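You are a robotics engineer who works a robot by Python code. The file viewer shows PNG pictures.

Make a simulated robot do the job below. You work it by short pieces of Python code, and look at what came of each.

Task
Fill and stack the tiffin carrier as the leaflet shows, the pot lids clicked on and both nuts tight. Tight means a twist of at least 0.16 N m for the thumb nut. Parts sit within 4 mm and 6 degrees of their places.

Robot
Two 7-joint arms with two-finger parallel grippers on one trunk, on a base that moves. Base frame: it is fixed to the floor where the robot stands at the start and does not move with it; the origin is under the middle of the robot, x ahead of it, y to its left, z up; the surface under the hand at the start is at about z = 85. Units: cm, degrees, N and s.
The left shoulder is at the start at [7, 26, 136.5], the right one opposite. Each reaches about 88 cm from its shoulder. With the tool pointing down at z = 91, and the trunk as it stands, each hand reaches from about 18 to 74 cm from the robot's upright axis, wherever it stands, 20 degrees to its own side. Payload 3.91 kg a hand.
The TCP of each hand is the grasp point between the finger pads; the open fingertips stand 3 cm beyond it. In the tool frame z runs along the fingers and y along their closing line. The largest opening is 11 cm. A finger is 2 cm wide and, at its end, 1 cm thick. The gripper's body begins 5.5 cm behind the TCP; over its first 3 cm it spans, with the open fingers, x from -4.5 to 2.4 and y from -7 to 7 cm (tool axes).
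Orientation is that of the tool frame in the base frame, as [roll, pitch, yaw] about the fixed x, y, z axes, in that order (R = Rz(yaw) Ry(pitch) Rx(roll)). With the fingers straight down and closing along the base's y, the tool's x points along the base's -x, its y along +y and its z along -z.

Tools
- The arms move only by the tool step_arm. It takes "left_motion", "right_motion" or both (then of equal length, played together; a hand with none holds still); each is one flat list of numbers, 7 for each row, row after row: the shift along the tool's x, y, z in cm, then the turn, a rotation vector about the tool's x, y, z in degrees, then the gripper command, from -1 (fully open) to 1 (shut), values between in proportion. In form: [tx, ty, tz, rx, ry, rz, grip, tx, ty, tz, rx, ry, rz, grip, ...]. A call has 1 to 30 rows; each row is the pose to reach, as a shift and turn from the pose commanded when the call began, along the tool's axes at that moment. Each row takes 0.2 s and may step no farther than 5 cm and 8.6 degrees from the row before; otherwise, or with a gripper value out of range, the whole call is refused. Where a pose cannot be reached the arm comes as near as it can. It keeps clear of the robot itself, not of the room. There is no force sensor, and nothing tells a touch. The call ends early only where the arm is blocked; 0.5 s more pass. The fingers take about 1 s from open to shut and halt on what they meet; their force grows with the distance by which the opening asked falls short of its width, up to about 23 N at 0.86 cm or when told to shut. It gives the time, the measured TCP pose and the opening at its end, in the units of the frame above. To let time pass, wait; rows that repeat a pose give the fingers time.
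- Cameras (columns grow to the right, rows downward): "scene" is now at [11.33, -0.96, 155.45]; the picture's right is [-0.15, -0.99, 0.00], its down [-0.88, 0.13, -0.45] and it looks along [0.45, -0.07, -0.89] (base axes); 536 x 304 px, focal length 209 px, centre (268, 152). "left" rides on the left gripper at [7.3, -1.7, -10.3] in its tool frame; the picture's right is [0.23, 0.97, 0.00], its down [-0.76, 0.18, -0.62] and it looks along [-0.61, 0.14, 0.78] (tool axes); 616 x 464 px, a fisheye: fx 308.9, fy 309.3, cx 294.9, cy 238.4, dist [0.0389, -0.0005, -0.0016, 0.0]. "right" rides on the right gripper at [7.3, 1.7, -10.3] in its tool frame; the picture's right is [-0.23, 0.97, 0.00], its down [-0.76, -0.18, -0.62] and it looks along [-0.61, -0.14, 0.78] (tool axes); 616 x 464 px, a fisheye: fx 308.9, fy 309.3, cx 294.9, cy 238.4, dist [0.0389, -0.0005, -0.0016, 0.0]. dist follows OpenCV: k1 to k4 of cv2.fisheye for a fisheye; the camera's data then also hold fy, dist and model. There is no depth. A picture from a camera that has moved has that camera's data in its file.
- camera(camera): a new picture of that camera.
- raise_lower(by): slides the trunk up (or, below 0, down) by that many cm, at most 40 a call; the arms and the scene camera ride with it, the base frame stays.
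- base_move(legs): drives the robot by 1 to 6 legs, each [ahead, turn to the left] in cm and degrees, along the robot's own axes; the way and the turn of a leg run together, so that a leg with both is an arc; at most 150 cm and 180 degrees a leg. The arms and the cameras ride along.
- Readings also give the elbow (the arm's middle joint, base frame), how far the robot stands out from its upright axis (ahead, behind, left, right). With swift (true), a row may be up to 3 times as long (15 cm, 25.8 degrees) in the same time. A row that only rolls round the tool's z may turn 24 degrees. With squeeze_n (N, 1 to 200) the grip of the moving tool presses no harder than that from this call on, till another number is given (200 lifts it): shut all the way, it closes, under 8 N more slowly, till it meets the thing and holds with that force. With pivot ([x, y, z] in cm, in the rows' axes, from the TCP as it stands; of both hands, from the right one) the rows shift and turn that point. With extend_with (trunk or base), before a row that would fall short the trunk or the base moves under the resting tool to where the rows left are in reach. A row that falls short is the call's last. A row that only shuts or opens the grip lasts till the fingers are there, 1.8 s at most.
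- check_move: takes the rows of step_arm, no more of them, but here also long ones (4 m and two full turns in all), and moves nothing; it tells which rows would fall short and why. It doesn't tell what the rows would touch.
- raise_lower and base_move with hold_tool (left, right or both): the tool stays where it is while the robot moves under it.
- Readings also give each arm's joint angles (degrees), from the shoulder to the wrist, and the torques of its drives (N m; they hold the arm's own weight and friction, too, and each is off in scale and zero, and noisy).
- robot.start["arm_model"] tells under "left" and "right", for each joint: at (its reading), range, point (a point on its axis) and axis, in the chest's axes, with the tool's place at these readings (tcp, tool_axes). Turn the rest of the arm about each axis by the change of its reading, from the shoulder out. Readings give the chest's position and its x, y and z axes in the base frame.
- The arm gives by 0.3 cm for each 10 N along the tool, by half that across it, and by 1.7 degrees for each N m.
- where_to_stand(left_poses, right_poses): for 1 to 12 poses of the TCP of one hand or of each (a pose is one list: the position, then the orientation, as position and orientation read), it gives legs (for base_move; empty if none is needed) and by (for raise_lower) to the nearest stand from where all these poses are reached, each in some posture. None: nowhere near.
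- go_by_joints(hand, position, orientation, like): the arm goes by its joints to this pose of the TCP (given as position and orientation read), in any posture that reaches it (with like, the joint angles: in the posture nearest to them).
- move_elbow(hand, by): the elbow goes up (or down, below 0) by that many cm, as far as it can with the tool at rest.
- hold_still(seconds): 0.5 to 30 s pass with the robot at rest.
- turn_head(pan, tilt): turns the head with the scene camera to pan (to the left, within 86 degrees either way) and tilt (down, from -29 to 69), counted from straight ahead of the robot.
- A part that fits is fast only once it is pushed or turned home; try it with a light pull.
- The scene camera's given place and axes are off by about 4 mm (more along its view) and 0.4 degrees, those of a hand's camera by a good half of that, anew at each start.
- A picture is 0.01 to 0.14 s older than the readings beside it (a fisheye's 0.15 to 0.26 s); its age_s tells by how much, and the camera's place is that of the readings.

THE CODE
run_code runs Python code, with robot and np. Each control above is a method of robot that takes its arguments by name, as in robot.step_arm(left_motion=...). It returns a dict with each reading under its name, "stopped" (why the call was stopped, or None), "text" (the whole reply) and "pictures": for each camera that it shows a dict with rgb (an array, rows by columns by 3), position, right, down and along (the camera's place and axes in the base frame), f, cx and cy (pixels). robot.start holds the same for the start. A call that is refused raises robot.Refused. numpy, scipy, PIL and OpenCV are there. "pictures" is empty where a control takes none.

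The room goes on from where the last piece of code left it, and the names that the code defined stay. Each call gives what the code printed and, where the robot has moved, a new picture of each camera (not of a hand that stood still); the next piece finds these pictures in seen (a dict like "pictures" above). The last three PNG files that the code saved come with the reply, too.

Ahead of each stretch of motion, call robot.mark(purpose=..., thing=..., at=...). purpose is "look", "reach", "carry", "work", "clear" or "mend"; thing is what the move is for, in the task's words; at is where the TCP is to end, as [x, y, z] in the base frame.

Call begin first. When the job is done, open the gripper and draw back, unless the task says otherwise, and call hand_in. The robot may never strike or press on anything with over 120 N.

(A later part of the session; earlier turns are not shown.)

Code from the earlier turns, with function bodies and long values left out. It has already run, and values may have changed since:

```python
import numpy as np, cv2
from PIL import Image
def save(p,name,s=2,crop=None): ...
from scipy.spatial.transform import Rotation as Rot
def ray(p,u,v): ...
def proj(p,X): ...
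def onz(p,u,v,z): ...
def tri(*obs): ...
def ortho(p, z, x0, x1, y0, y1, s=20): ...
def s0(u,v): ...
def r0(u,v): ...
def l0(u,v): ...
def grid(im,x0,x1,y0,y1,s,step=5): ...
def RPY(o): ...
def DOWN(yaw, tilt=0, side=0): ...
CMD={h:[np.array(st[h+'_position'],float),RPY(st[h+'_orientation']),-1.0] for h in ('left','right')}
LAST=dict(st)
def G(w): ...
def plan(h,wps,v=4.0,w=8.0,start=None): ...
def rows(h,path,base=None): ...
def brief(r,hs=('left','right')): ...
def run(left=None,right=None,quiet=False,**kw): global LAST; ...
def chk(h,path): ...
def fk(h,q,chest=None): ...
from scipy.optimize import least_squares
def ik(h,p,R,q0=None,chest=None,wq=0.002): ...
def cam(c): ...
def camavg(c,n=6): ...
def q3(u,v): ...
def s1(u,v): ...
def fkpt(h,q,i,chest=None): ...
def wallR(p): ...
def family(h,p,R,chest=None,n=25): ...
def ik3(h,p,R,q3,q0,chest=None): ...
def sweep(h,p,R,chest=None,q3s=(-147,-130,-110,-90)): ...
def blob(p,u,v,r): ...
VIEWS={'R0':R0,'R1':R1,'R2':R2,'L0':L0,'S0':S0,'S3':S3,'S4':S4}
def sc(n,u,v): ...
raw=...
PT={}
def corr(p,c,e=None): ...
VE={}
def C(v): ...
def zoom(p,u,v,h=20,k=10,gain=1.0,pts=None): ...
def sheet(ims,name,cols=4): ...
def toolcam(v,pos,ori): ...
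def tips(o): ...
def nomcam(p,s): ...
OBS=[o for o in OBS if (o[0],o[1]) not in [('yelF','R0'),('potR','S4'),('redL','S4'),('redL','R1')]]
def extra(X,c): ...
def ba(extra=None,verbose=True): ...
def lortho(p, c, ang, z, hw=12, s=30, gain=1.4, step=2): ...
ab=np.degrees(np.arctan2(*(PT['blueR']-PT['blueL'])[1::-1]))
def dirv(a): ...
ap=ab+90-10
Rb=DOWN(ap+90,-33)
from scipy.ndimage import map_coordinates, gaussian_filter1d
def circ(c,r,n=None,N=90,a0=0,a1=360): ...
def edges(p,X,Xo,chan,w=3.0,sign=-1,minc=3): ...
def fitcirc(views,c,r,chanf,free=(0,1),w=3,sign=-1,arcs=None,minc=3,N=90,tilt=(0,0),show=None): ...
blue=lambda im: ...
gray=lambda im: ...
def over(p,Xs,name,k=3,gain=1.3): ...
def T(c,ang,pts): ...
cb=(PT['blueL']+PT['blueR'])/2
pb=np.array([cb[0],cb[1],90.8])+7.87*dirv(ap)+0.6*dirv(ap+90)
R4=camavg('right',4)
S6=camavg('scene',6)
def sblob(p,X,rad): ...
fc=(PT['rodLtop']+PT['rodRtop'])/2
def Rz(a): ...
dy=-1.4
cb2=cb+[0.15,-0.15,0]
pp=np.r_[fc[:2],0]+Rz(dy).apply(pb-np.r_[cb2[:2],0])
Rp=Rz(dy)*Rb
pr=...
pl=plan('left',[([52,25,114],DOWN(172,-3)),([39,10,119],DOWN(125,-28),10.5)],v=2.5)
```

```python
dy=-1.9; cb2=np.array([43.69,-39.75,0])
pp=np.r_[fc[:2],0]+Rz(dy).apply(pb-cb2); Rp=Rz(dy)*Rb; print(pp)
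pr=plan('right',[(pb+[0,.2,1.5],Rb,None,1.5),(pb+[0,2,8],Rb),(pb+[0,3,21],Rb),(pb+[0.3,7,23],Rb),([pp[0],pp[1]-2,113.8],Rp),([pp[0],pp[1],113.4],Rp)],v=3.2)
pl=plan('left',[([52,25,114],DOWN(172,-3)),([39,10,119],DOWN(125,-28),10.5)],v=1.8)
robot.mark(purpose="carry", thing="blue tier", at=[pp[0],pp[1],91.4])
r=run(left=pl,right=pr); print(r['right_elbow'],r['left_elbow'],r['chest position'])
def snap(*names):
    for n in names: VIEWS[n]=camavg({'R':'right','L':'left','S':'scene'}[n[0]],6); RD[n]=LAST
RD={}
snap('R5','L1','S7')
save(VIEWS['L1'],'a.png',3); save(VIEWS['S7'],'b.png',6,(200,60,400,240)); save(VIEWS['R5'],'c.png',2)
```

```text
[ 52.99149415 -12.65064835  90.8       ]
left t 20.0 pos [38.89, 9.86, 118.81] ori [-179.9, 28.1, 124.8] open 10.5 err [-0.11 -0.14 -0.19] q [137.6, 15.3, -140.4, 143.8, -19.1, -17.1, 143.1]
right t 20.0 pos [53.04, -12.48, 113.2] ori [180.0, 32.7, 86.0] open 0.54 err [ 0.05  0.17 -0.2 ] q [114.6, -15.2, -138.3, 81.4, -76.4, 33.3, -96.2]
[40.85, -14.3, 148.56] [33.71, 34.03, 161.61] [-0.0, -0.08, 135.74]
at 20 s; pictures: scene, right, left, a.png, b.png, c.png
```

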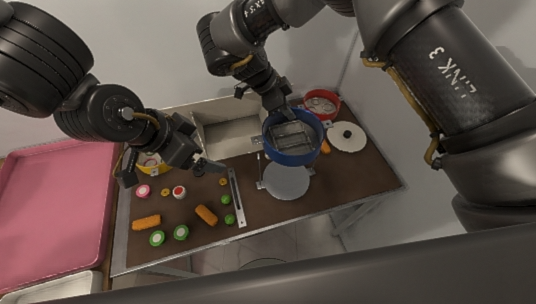

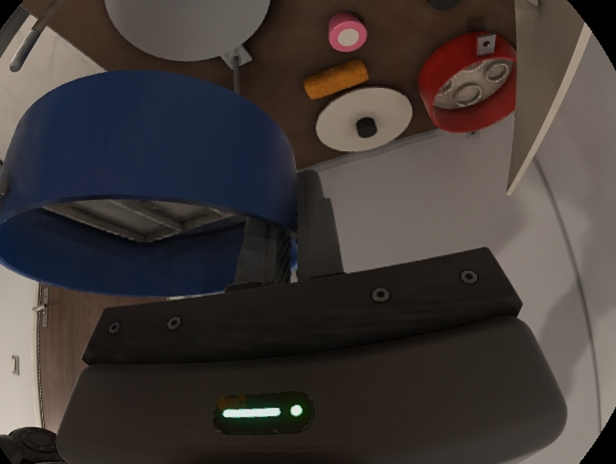

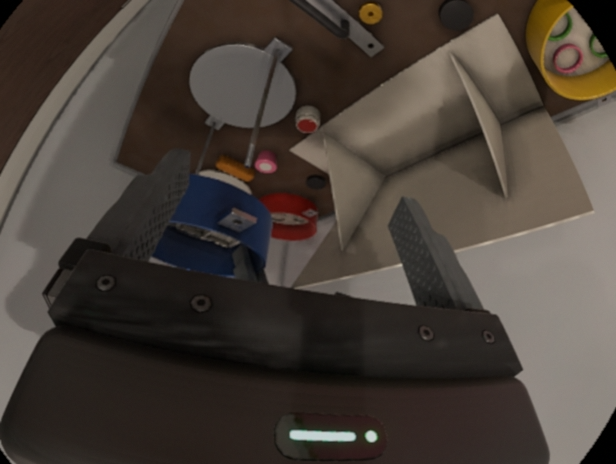

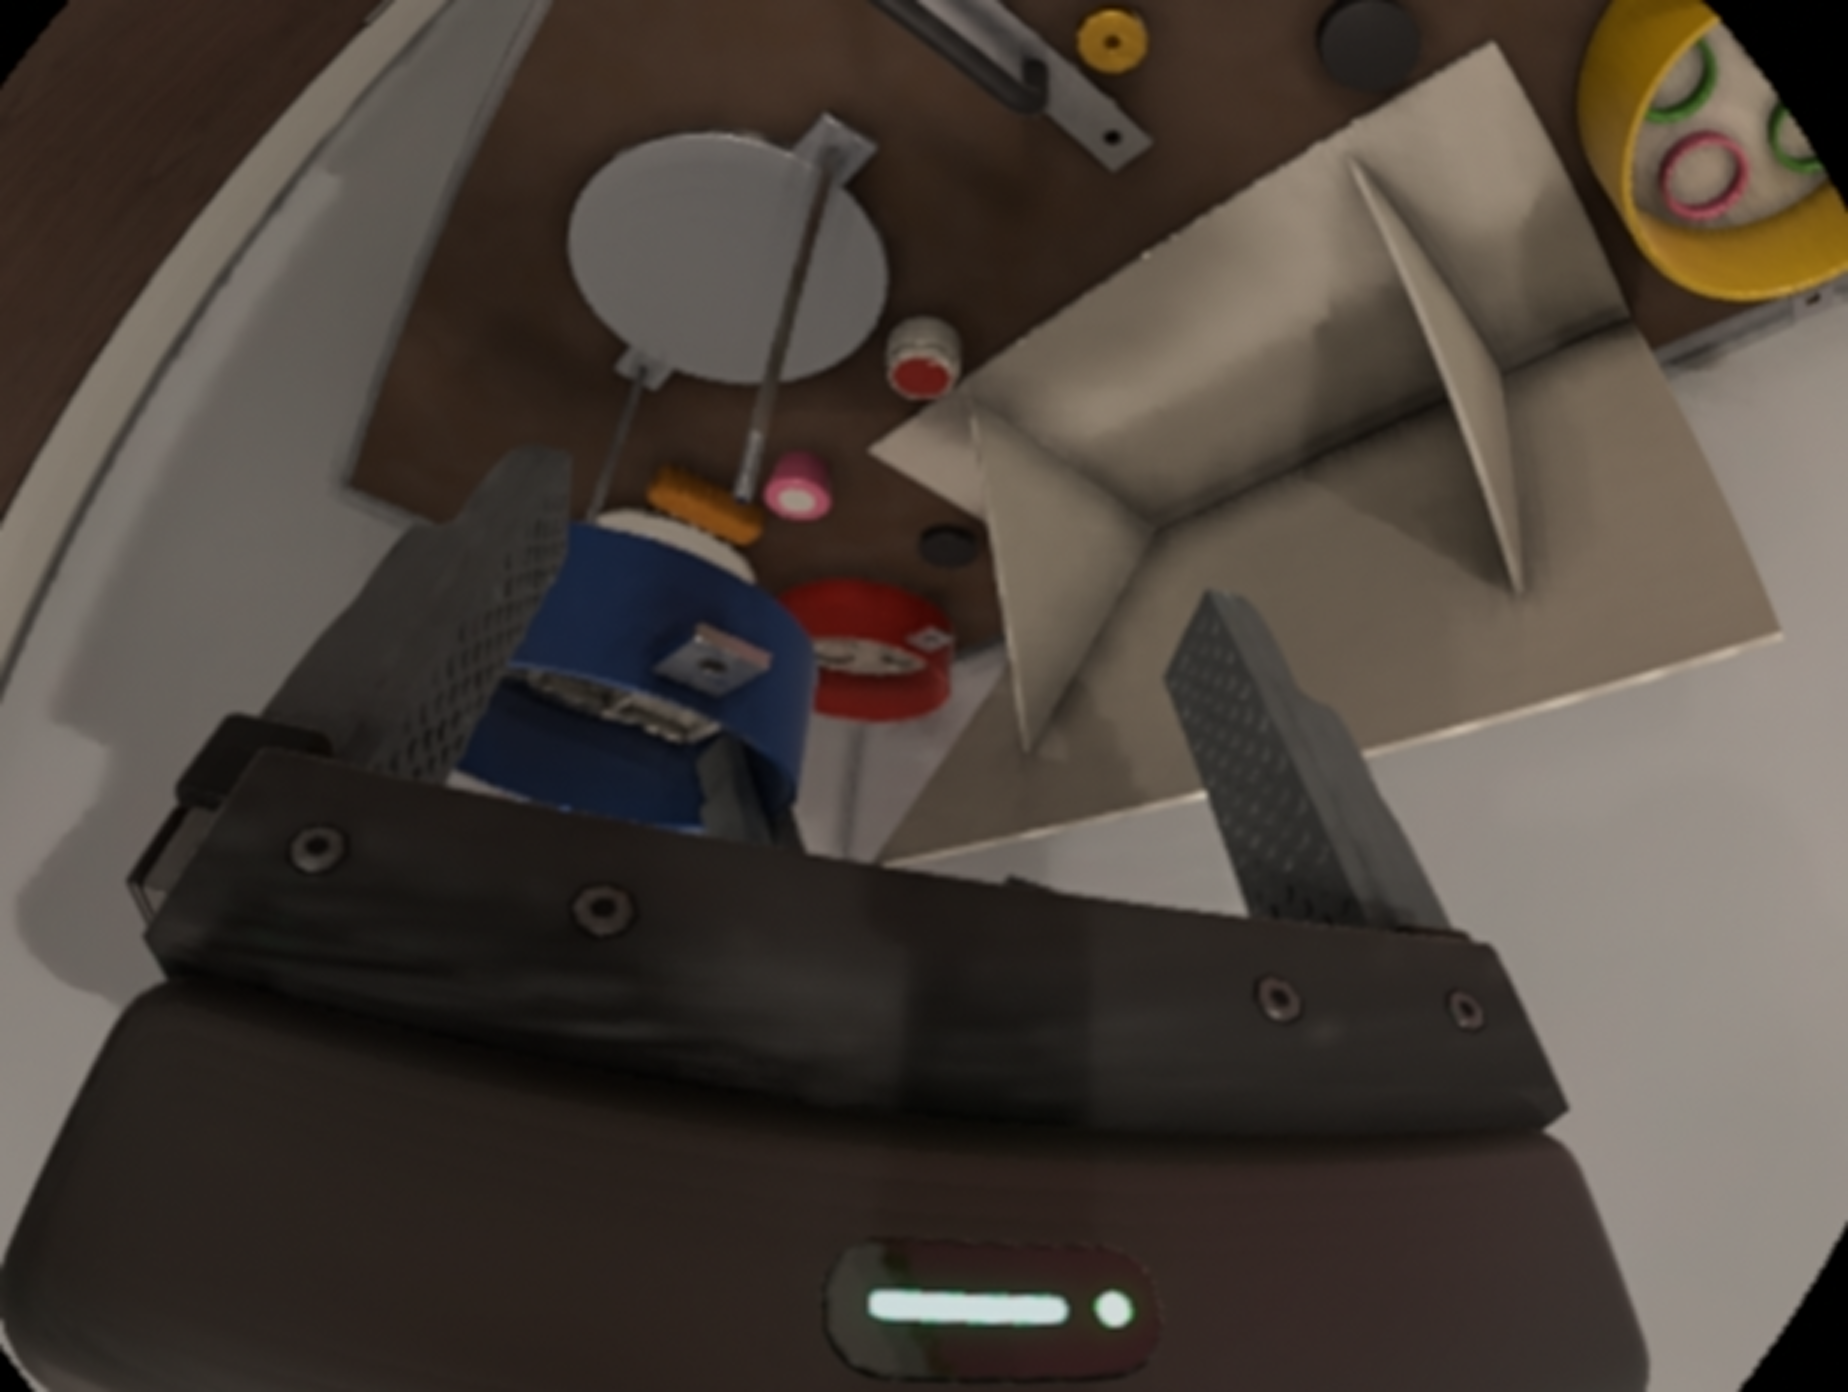

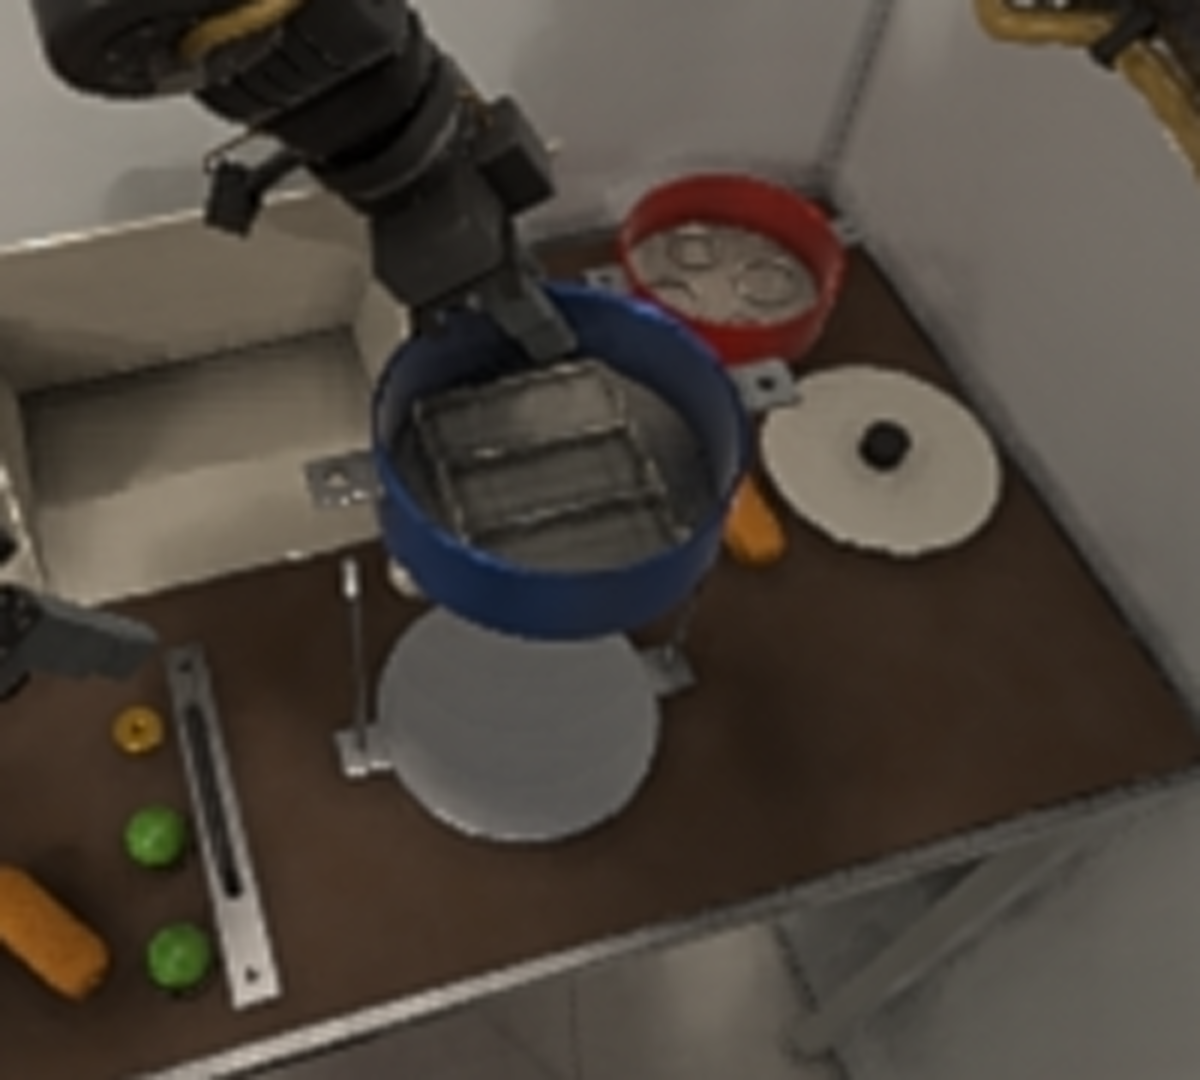

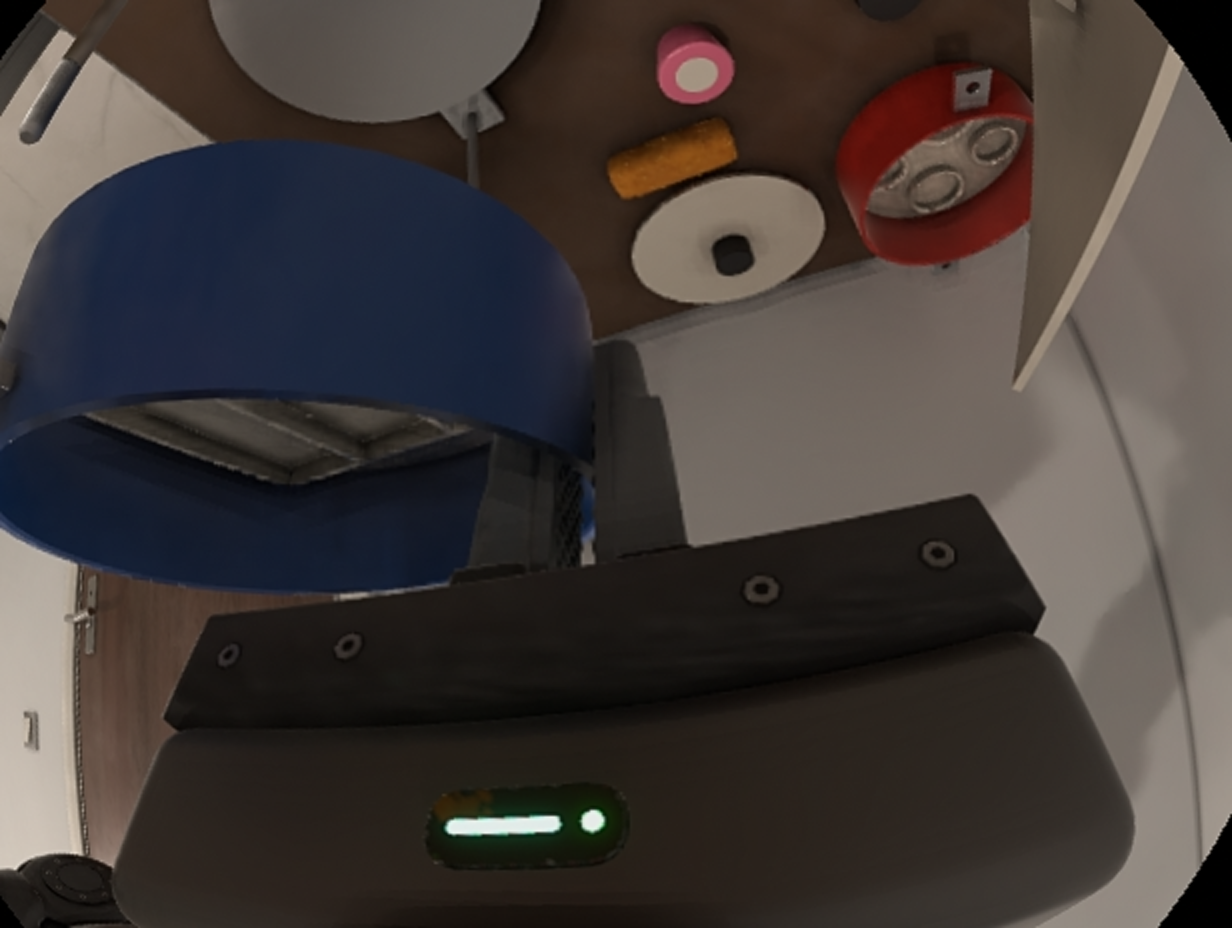

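```python
RAD={k:v[0] for k,v in raw.items()}; RAD['knob']=0
def addobs(n,d,k=3,auto=()):
    p=VIEWS[n]
    for nm,uv in d.items():
        u,v=(uv[0]+.5)/k-.5,(uv[1]+.5)/k-.5; OBS.append((nm,n,u,v,.4))
    pc=C(n)
    for nm in auto:
        u0,v0=proj(pc,PT[nm]); rr=RAD[nm]*p['f']/np.linalg.norm(PT[nm]-pc['position']); u,v=blob(p,u0,v0,rr)
        print(' auto',nm,n,round(u-u0,2),round(v-v0,2))
        if np.hypot(u-u0,v-v0)<max(2,rr*.7): OBS.append((nm,n,u,v,.25))
addobs('L1',dict(standFL=(1495,40),standFR=(868,451),barfar=(1112.5,137),nutA=(1112,41),potR=(921,377),pinkR=(797,500),rodLtop=(743,497),rodRfoot=(643,373),redL=(930,638),yelF=(1813,299)))
addobs('R5',dict(rodLtop=(29,136),pinkR=(697,75),knob=(734,259),rodRfoot=(471,117),redL=(973,88)),k=2)
addobs('R1',dict(redL=(1437.5,161)))
addobs('S7',{},auto=['nutA','nutB','green1','green2','potL','pinkL','barnear'])
OBS.append(('rodLtop','S7',200+(349+.5)/6-.5,60+(562+.5)/6-.5,.5))
ba(extra)
sheet([zoom(VIEWS['L1'],237,220,gain=1.5),zoom(VIEWS['L1'],248,160,gain=1.5),zoom(VIEWS['S7'],256,140,h=10,k=20,gain=1.5),zoom(VIEWS['S7'],327,124,h=10,k=20,gain=1.5)],'a.png')
```

```text
auto nutA S7 -0.17 0.14
 auto nutB S7 -0.08 -0.01
 auto green1 S7 0.01 -0.07
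 auto green2 S7 -0.14 -0.01
 auto potL S7 -0.16 -0.48
 auto pinkL S7 -0.07 0.12
 auto barnear S7 -0.08 0.05
R [ 0.03 -0.05 -0.48 -0.16  0.1   0.07] [0.04 0.05 0.06 0.1  0.11 0.1 ]
L [-0.2  -0.06  0.2  -0.25  0.08 -0.13] [0.1  0.11 0.09 0.14 0.14 0.12]
S [ 0.37  0.17  0.25 -0.4   0.16 -0.06] [0.2  0.25 0.14 0.21 0.16 0.13]
L0 [-0.07 -0.03 -0.02  0.01 -0.05 -0.04]
L1 [ 0.05  0.02  0.04 -0.12  0.09 -0.02]
R0 [-0.07 -0.09 -0.01 -0.06 -0.1   0.06]
R1 [ 0.03  0.03 -0.02 -0.04  0.19 -0.31]
R2 [ 0.02  0.01 -0.18  0.09 -0.28  0.44]
R3 [-0.07 -0.08 -0.01  0.11 -0.08 -0.1 ]
R5 [-0.   -0.04 -0.15  0.05  0.14  0.05]
S0 [ 0.01  0.    0.02 -0.02 -0.01 -0.02]
S4 [ 0.    0.01 -0.   -0.03  0.02  0.03]
S7 [ 0.   -0.   -0.01  0.    0.01 -0.02]
res potL S4 [0.17 0.68]
res green2 R2 [-0.11 -1.21]
res standFR R0 [-0.84 -0.17]
res rodRfoot R2 [0.24 0.6 ]
res rodRfoot L1 [ 0.13 -1.35]
res yelF L1 [-0.47 -0.28]
res knob R5 [0.29 0.84]
res rodRfoot R5 [ 0.61 -0.31]
barfar [51.08  7.12 86.05] [0.06 0.07 0.11]
barnear [31.63  4.34 86.05] [0.07 0.07 0.11]
blueL [ 42.06 -29.82  90.57] [0.07 0.07 0.09]
blueR [ 44.84 -49.28  90.59] [0.09 0.1  0.09]
green1 [29.9  29.91 88.49] [0.11 0.11 0.11]
green2 [30.63 22.88 88.49] [0.09 0.1  0.11]
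knob [ 60.79 -41.71  88.  ] [0.08 0.15 0.17]
nutA [46.72 10.03 87.06] [0.07 0.07 0.1 ]
nutB [45.37 29.98 87.05] [0.09 0.1  0.1 ]
pinkL [46.41 37.07 88.46] [0.11 0.11 0.11]
pinkR [ 59.86 -22.73  88.47] [0.06 0.07 0.11]
potL [44.66 24.98 88.39] [0.09 0.1  0.11]
potR [56.27 -8.62 88.39] [0.07 0.06 0.11]
redL [ 76.23 -25.1   90.51] [0.09 0.12 0.15]
rodLfoot [43.92 -3.18 86.37] [0.06 0.05 0.11]
rodLtop [ 43.92  -3.18 106.86] [0.05 0.05 0.08]
rodRfoot [ 46.69 -22.63  86.38] [0.06 0.06 0.11]
rodRtop [ 46.7  -22.64 106.86] [0.06 0.06 0.08]
standFL [55.07 24.08 85.87] [0.09 0.09 0.12]
standFR [ 61.07 -17.76  85.87] [0.08 0.08 0.12]
yelF [71.41 35.72 90.57] [0.11 0.11 0.1 ]
yelN [51.91 33.19 90.57] [0.1  0.1  0.09]
at 20 s; pictures: a.png
```

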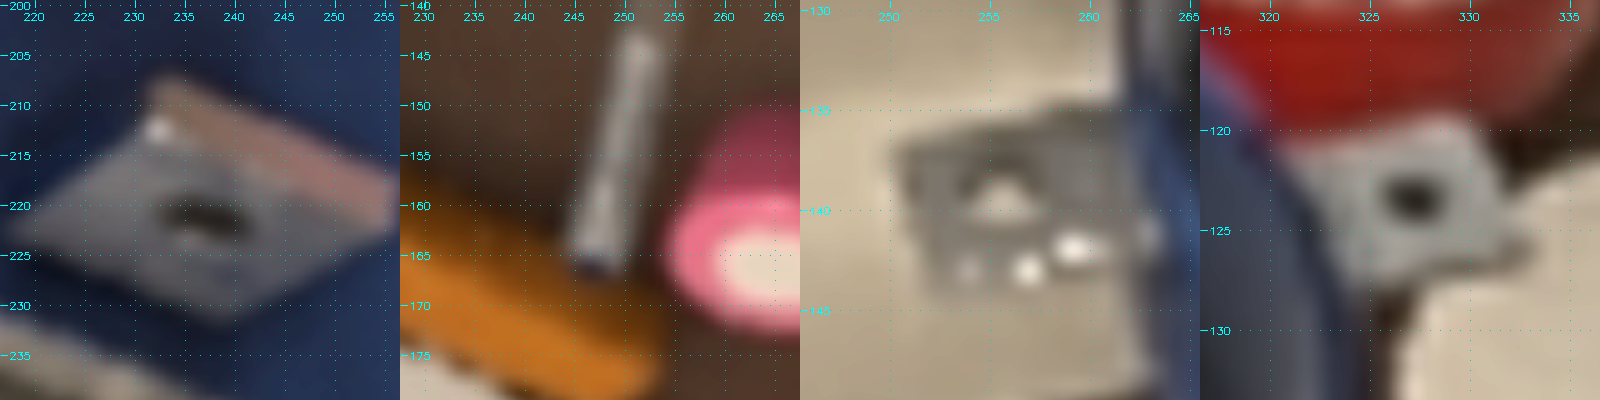

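```python
hl=tri((C('L1'),237,221.8),(C('S7'),255.5,138.8)); print('L',hl)
hl=hl[0]
for dz in(-.1,0,.1): print(onz(C('S7'),327.3,123.5,hl[2]+dz).round(2))
c0=[45.3,-12.8,113.6]
print(fitcirc([C('R5')],c0,8,blue,free=(0,1,2,4,5),arcs=[[(-170,-110)]],w=5))
over(C('R5'),[circ(c0,8),circ([45.3,-12.8,108.1],8)],'a.png')
over(C('L1'),[circ(c0,8),circ([45.3,-12.8,108.1],8)],'b.png')
```

```text
L (array([ 44.09,  -2.93, 113.08]), [0.1, 0.1])
[ 46.75 -22.53 112.98]
[ 46.67 -22.48 113.08]
[ 46.59 -22.43 113.18]
Traceback (most recent call last):
  File "code25", line 6, in <module>
    print(fitcirc([C('R5')],c0,8,blue,free=(0,1,2,4,5),arcs=[[(-170,-110)]],w=5))
          ~~~~~~~^^^^^^^^^^^^^^^^^^^^^^^^^^^^^^^^^^^^^^^^^^^^^^^^^^^^^^^^^^^^^^^
  File "code20", line 32, in fitcirc
    s=least_squares(f,x[free],loss='cauchy',f_scale=.4); x[free]=s.x
  File "code20", line 31, in f
    return np.concatenate([((proj(p,pts(z,arc)[i])-q)*n).sum(1) for p,arc,i,q,n in E])
           ~~~~~~~~~~~~~~^^^^^^^^^^^^^^^^^^^^^^^^^^^^^^^^^^^^^^^^^^^^^^^^^^^^^^^^^^^^^
ValueError: need at least one array to concatenate
at 20 s; pictures: none, as the robot has not moved
```

```python
c0=[45.38,-12.7,113.85]
over(C('R5'),[circ(c0,8),circ([45.38,-12.7,108.3],8)],'a.png')
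over(C('L1'),[circ(c0,8),circ([45.38,-12.7,108.3],8)],'b.png')
```

```text
at 20 s; pictures: a.png, b.png
```

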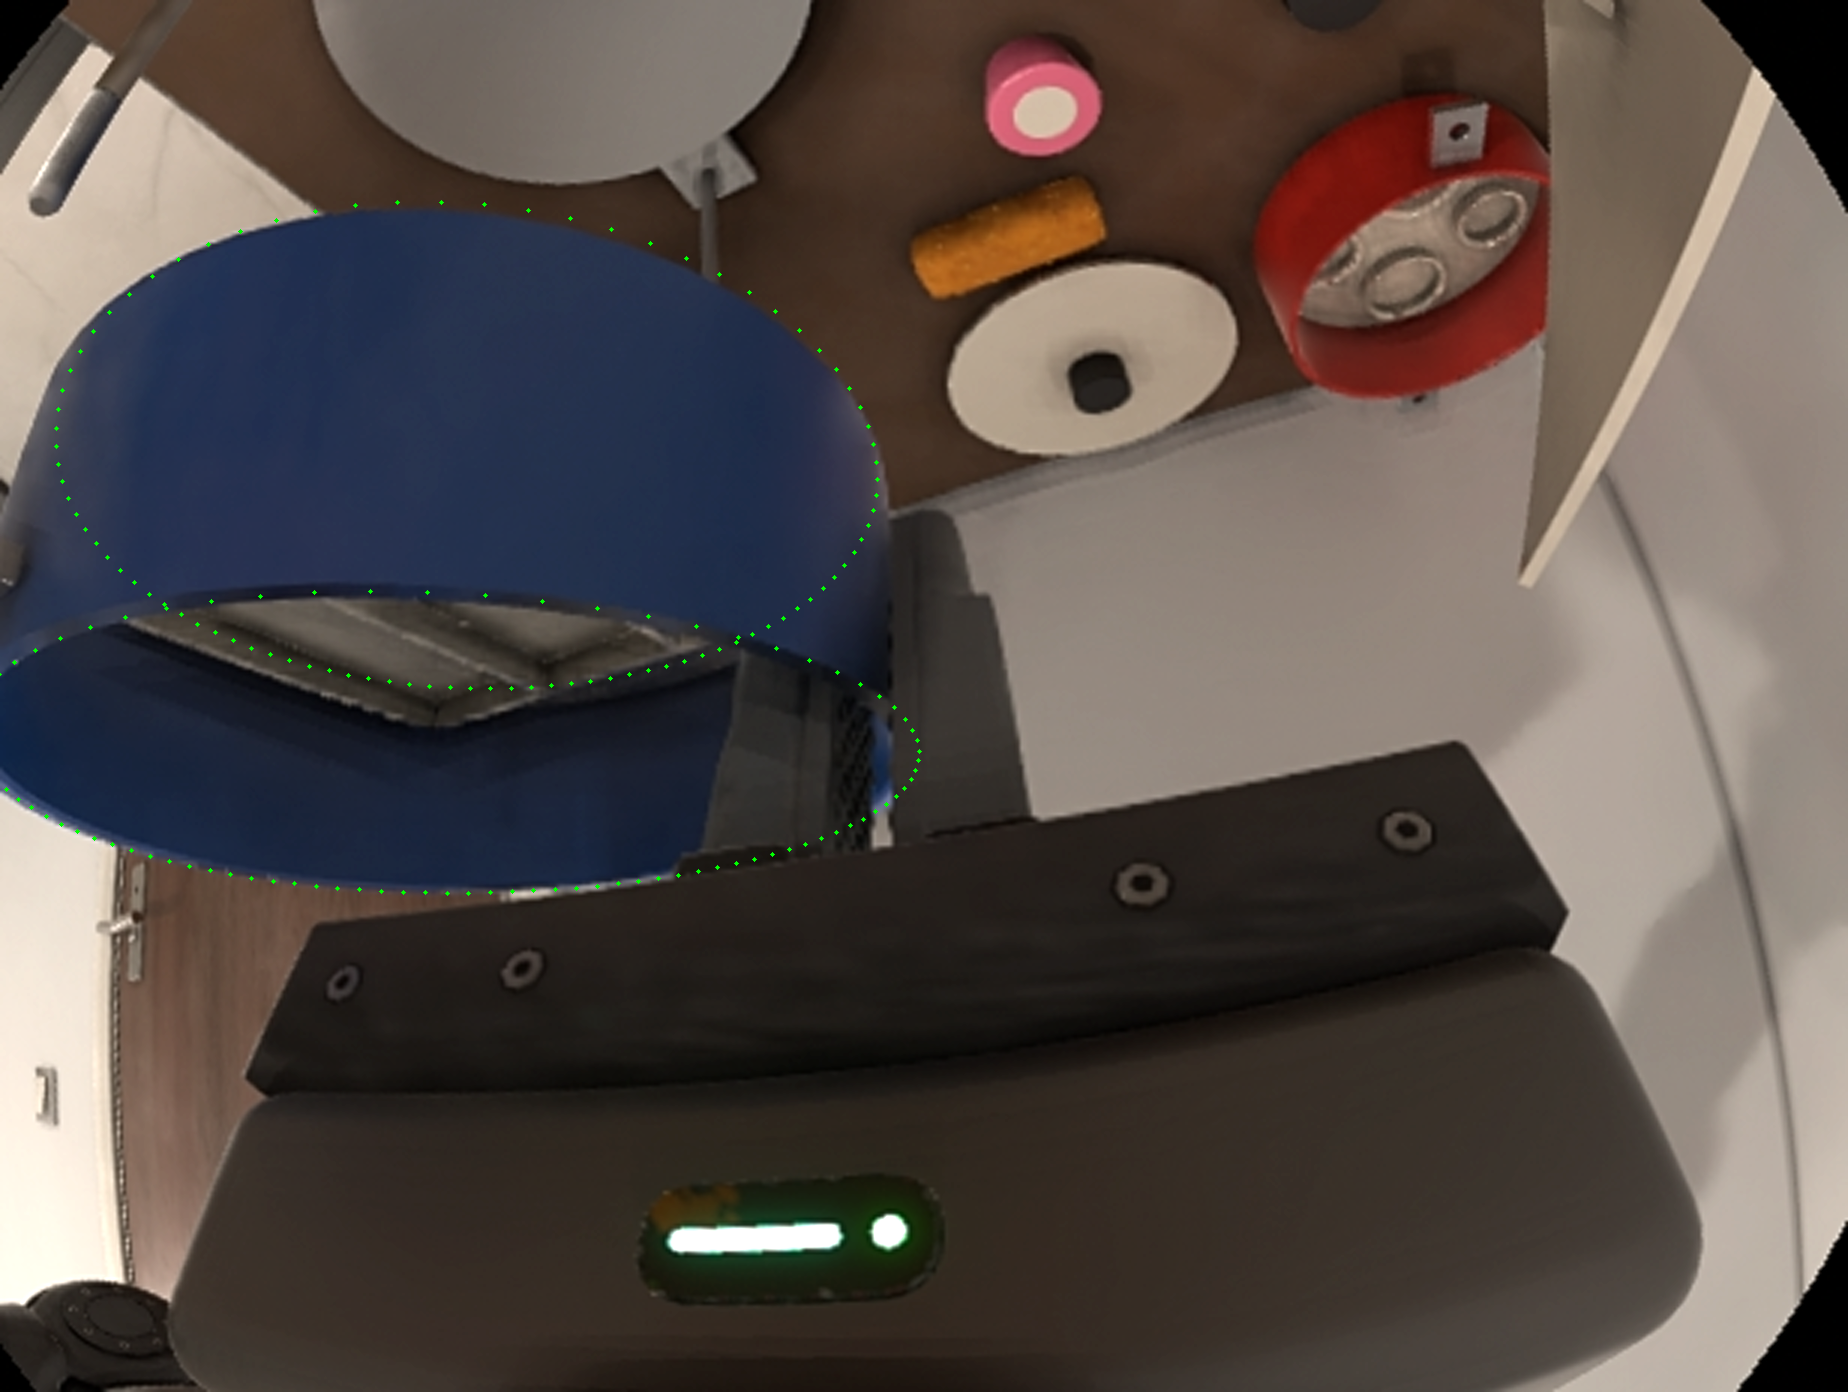

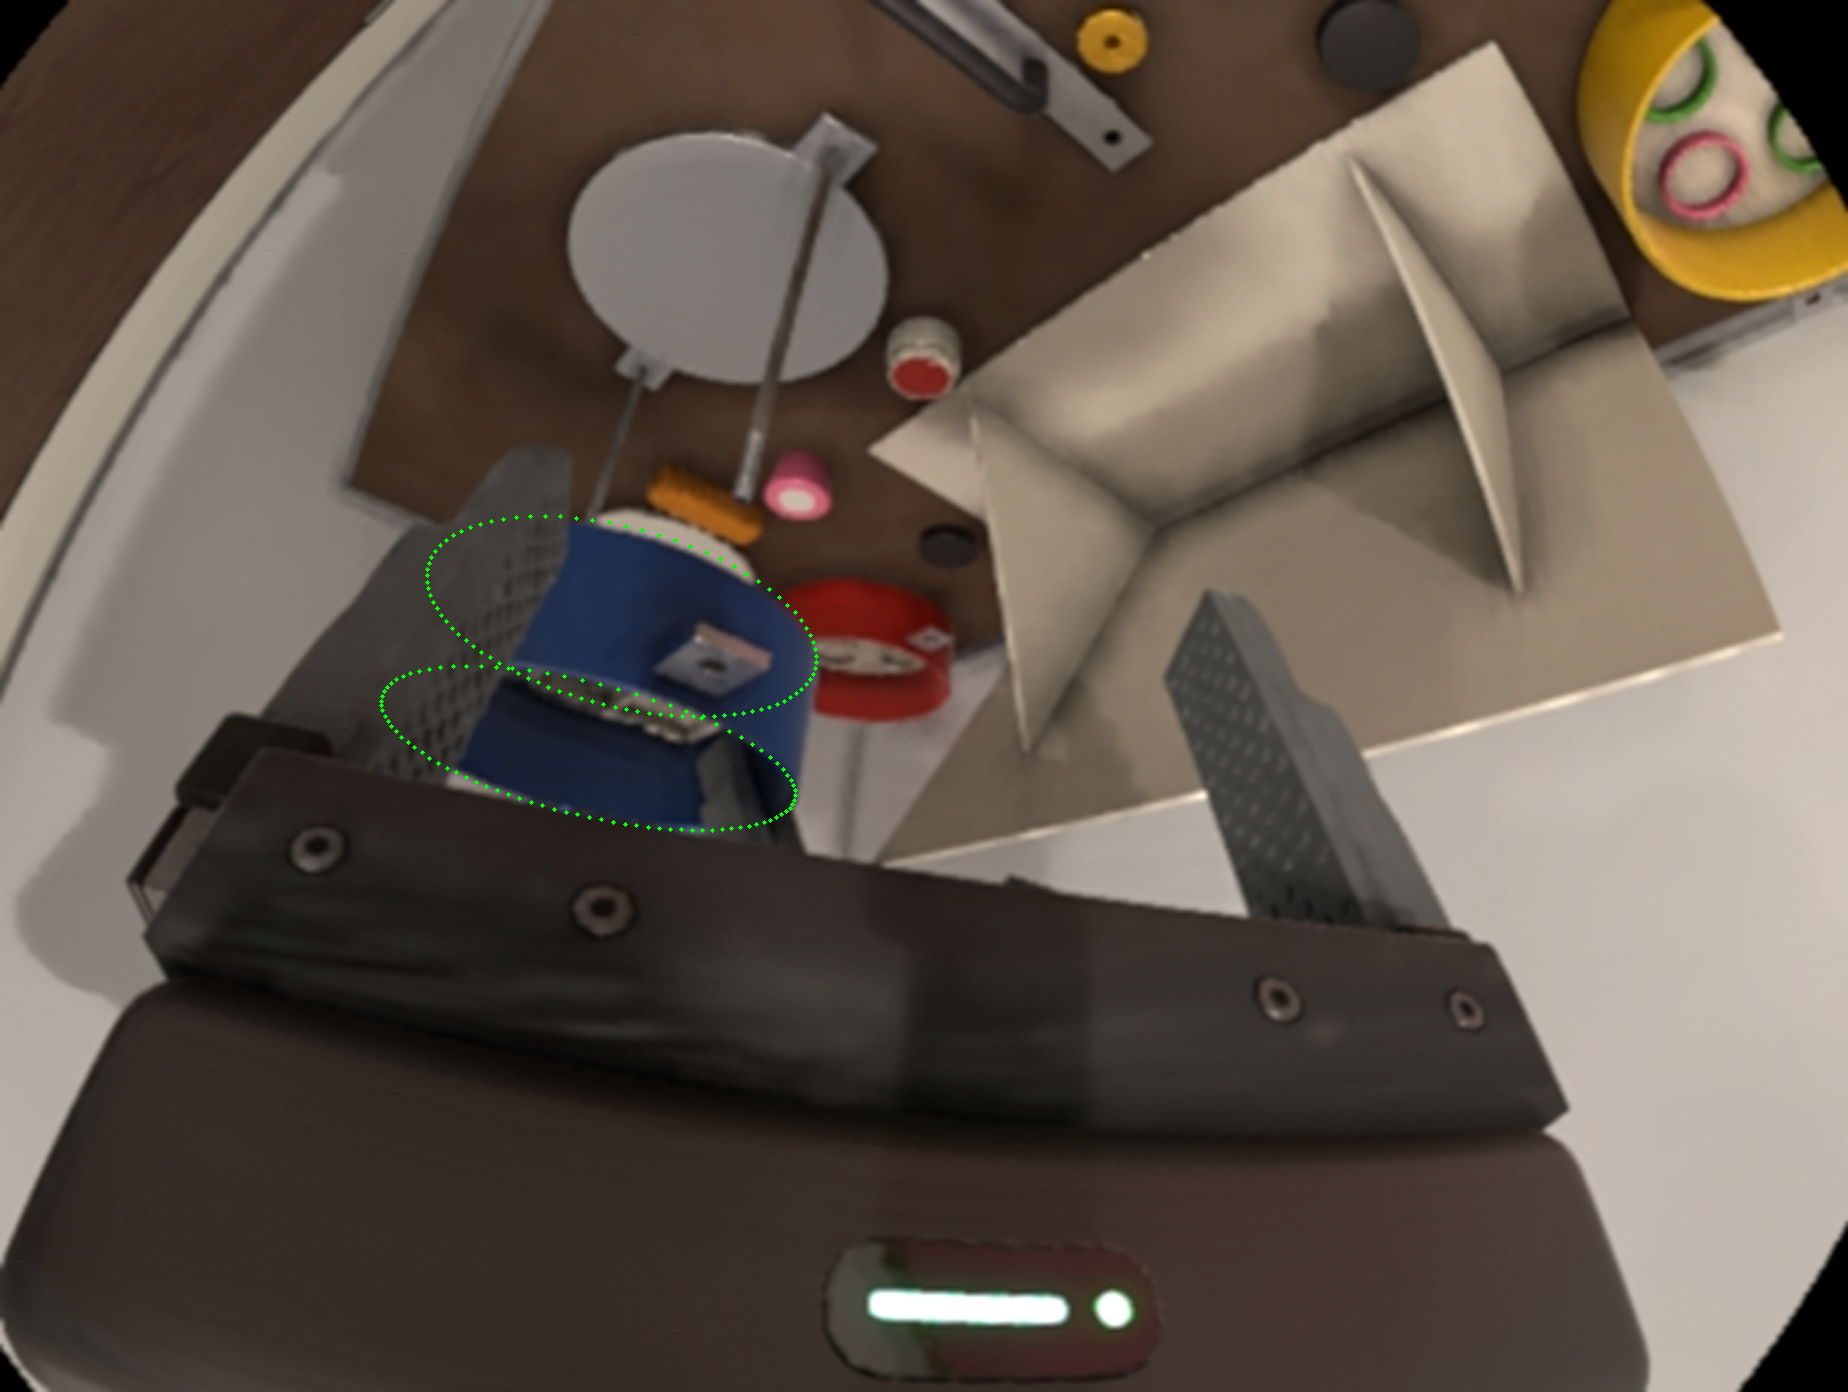

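```python
def adj(h,d,dyaw=0,about=None):
    p,R,g=CMD[h]; c=p if about is None else np.asarray(about,float)
    return c+Rz(dyaw).apply(p-c)+np.array(d,float),Rz(dyaw)*R
p1,R1_=adj('right',[-.07,-.2,-5.2],.55,[*fc[:2],113])
r=run(right=plan('right',[(p1,R1_)],v=1.8))
snap('L2','S8')
def lugview(Lv,Sv,z,name='a.png'):
    ims=[]
    for v,h,k,nm in[(Lv,20,15,'rodLtop'),(Sv,10,30,'rodLtop'),(Sv,10,30,'rodRtop')]:
        p=C(v); X=np.r_[PT[nm][:2],z]; ims.append(zoom(VIEWS[v],*proj(p,X),h=h,k=k,gain=1.6,pts=proj(p,np.vstack([circ(X,.43,N=12),X,PT[nm]]))))
    sheet(ims,name,3)
VE['L2']=VE['L1']; VE['S8']=VE['S7']
print(VIEWS['L2']['position']-VIEWS['L1']['position'],VIEWS['S8']['position']-VIEWS['S7']['position'])
lugview('L2','S8',107.9)
```

```text
right t 21.2 pos [52.85, -12.77, 108.16] ori [179.6, 32.8, 86.2] open 0.54 err [-0.07  0.01 -0.04] q [108.5, -15.4, -140.0, 80.4, -74.1, 28.3, -93.4]
[ 0.02 -0.03  0.15] [0.01 0.09 0.  ]
at 21 s; pictures: scene, right, a.png
```

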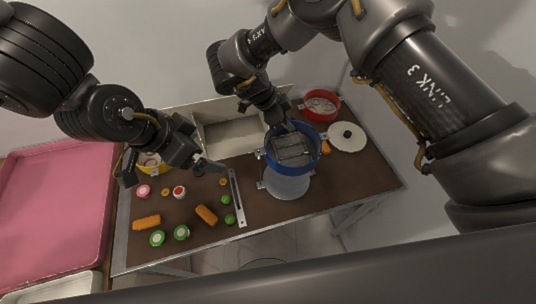

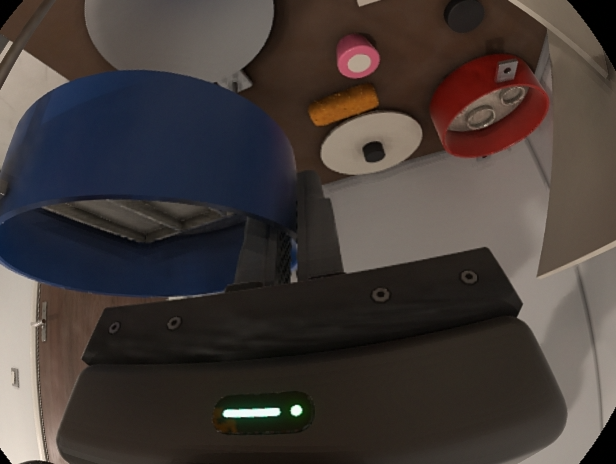

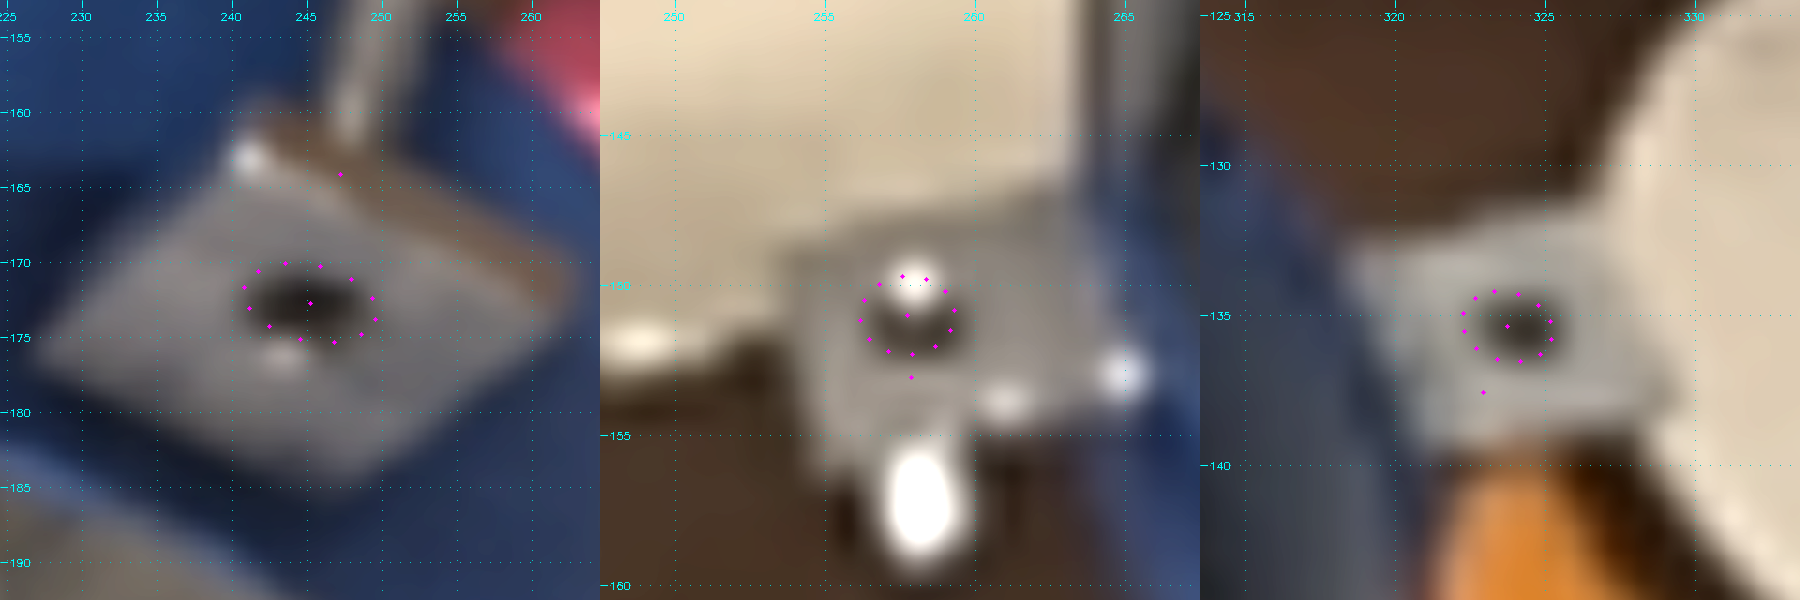

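```python
def shift(a,b,box):
    A=cv2.cvtColor(VIEWS[a]['rgb'],cv2.COLOR_RGB2GRAY).astype(np.float32)[box[1]:box[3],box[0]:box[2]]; B=cv2.cvtColor(VIEWS[b]['rgb'],cv2.COLOR_RGB2GRAY).astype(np.float32)[box[1]:box[3],box[0]:box[2]]
    w=np.eye(2,3,dtype=np.float32); cc,w=cv2.findTransformECC(A,B,w,cv2.MOTION_TRANSLATION,(3,60,1e-5)); return w[:,2].round(2),round(cc,3)
def same(new,old):
    for k in('position','right','down','along'): VIEWS[new][k]=VIEWS[old][k]
    VE[new]=VE.get(old)
print(shift('L1','L2',(270,10,420,140)),shift('S7','S8',(135,180,245,250)),shift('S7','S8',(300,88,370,125)))
same('L2','L1'); same('S8','S7')
hl=tri((C('L2'),244.7,173.5),(C('S8'),258.0,151.1)); print(hl,hl[0]-PT['rodLtop']); print(onz(C('S8'),324.2,135.5,hl[0][2])-PT['rodRtop'])
```

```text
(array([ 0.07, -0.14], dtype=float32), 0.995) (array([ 0.16, -0.04], dtype=float32), 0.994) (array([0.24, 0.02], dtype=float32), 0.947)
(array([ 43.95,  -3.32, 107.74]), [0.02, 0.02]) [ 0.02838974 -0.14093921  0.87718636]
[ 0.03463513 -0.2542898   0.87837156]
at 21 s; pictures: none, as the robot has not moved
```

```python
p1,R1_=adj('right',[-.02,.13,-.2]); 
r=run(right=plan('right',[(p1,R1_),(p1+[0,0,-2.6],R1_)],v=.7))
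snap('L3','S9','R6'); same('L3','L1'); same('S9','S7')
lugview('L3','S9',104.95)
```

```text
right t 22.7 pos [52.89, -12.75, 105.28] ori [179.6, 32.8, 86.2] open 0.54 err [-0.01 -0.1  -0.12] q [104.9, -16.2, -141.5, 78.1, -73.1, 26.6, -92.9]
at 23 s; pictures: scene, right, a.png
```

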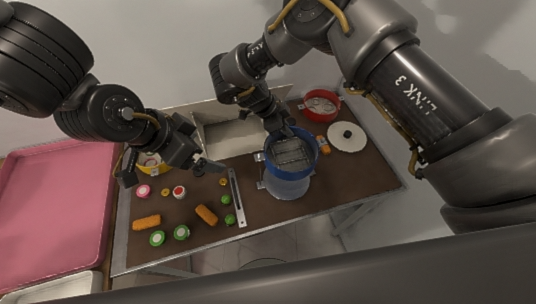

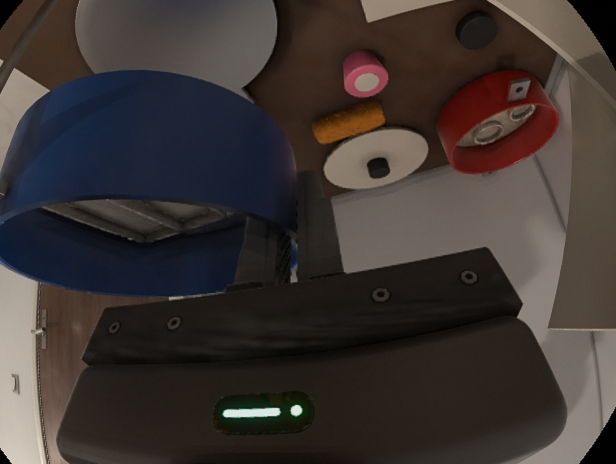

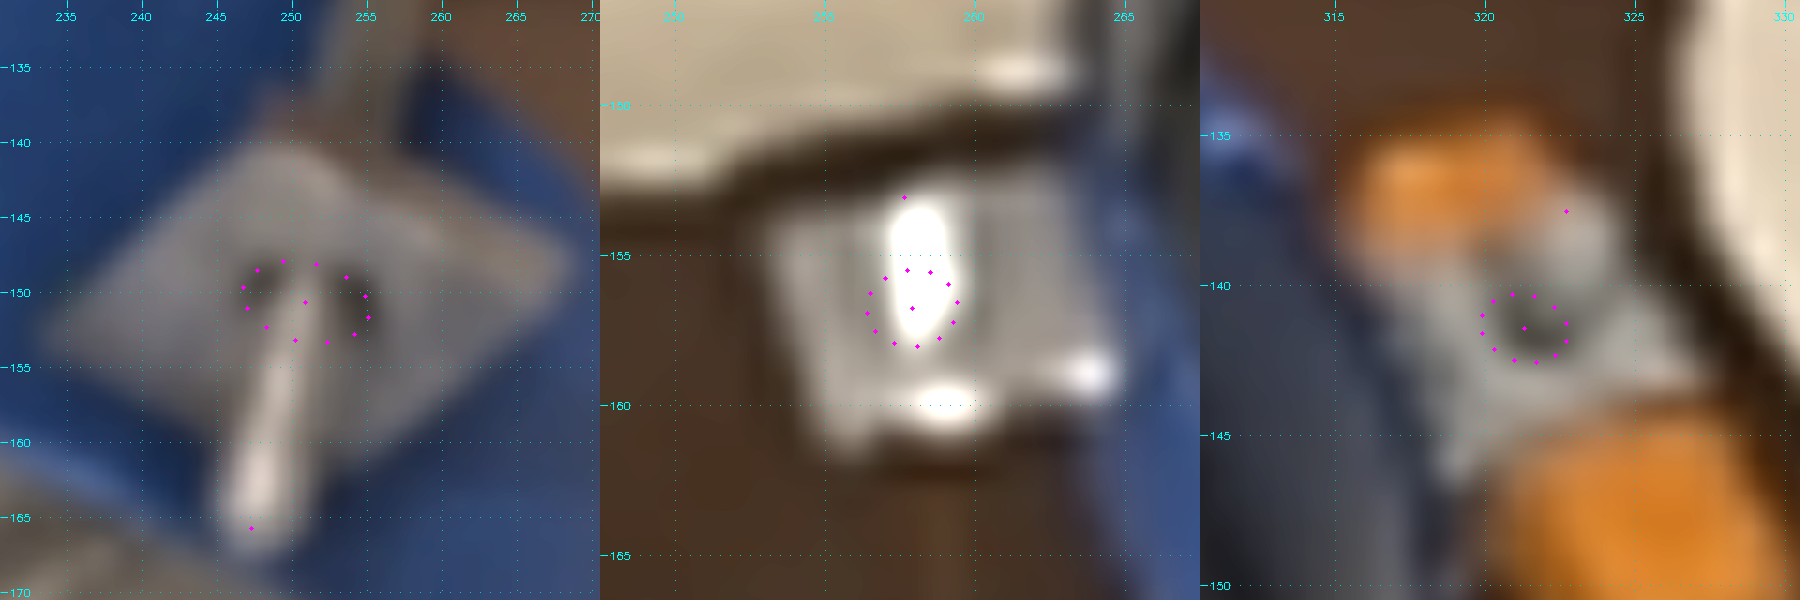

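```python
p1=CMD['right'][0].copy()
r=run(right=plan('right',[([p1[0],p1[1],93],None,None,1.8),([p1[0],p1[1],91.5],None,None,.6)]))
snap('R7','S10'); same('S10','S7')
print(shift('R6','R7',(20,180,230,290)))
cs=[(onz(C('R0'),*sc('R0',u,v),87)).round(1) for u,v in[(1225,75),(1325,200)]]; print(cs)
sheet([lortho(C('R0'),(35.5,16),41,87,hw=7,s=40,step=1),lortho(C('R2'),(35.5,16),41,87,hw=7,s=40,step=1),lortho(C('S4'),(35.5,16),41,87,hw=7,s=40,step=1),
 lortho(C('R2'),(58.7,-30.3),8,87,hw=7,s=40,step=1),lortho(C('R5'),(58.7,-30.3),8,87,hw=7,s=40,step=1),lortho(C('S4'),(35.5,34.5),96,87,hw=7,s=40,step=1)],'a.png',3)
```

```text
right t 25.0 pos [52.89, -12.63, 91.59] ori [-179.6, 32.8, 86.4] open 0.54 err [-0.01  0.02  0.09] q [82.5, -18.0, -143.5, 55.2, -75.8, 16.5, -101.7]
(array([-0.27,  0.34], dtype=float32), 0.886)
[array([32.4, 12.6, 87. ]), array([38.6, 18.6, 87. ])]
at 25 s; pictures: scene, right, a.png
```

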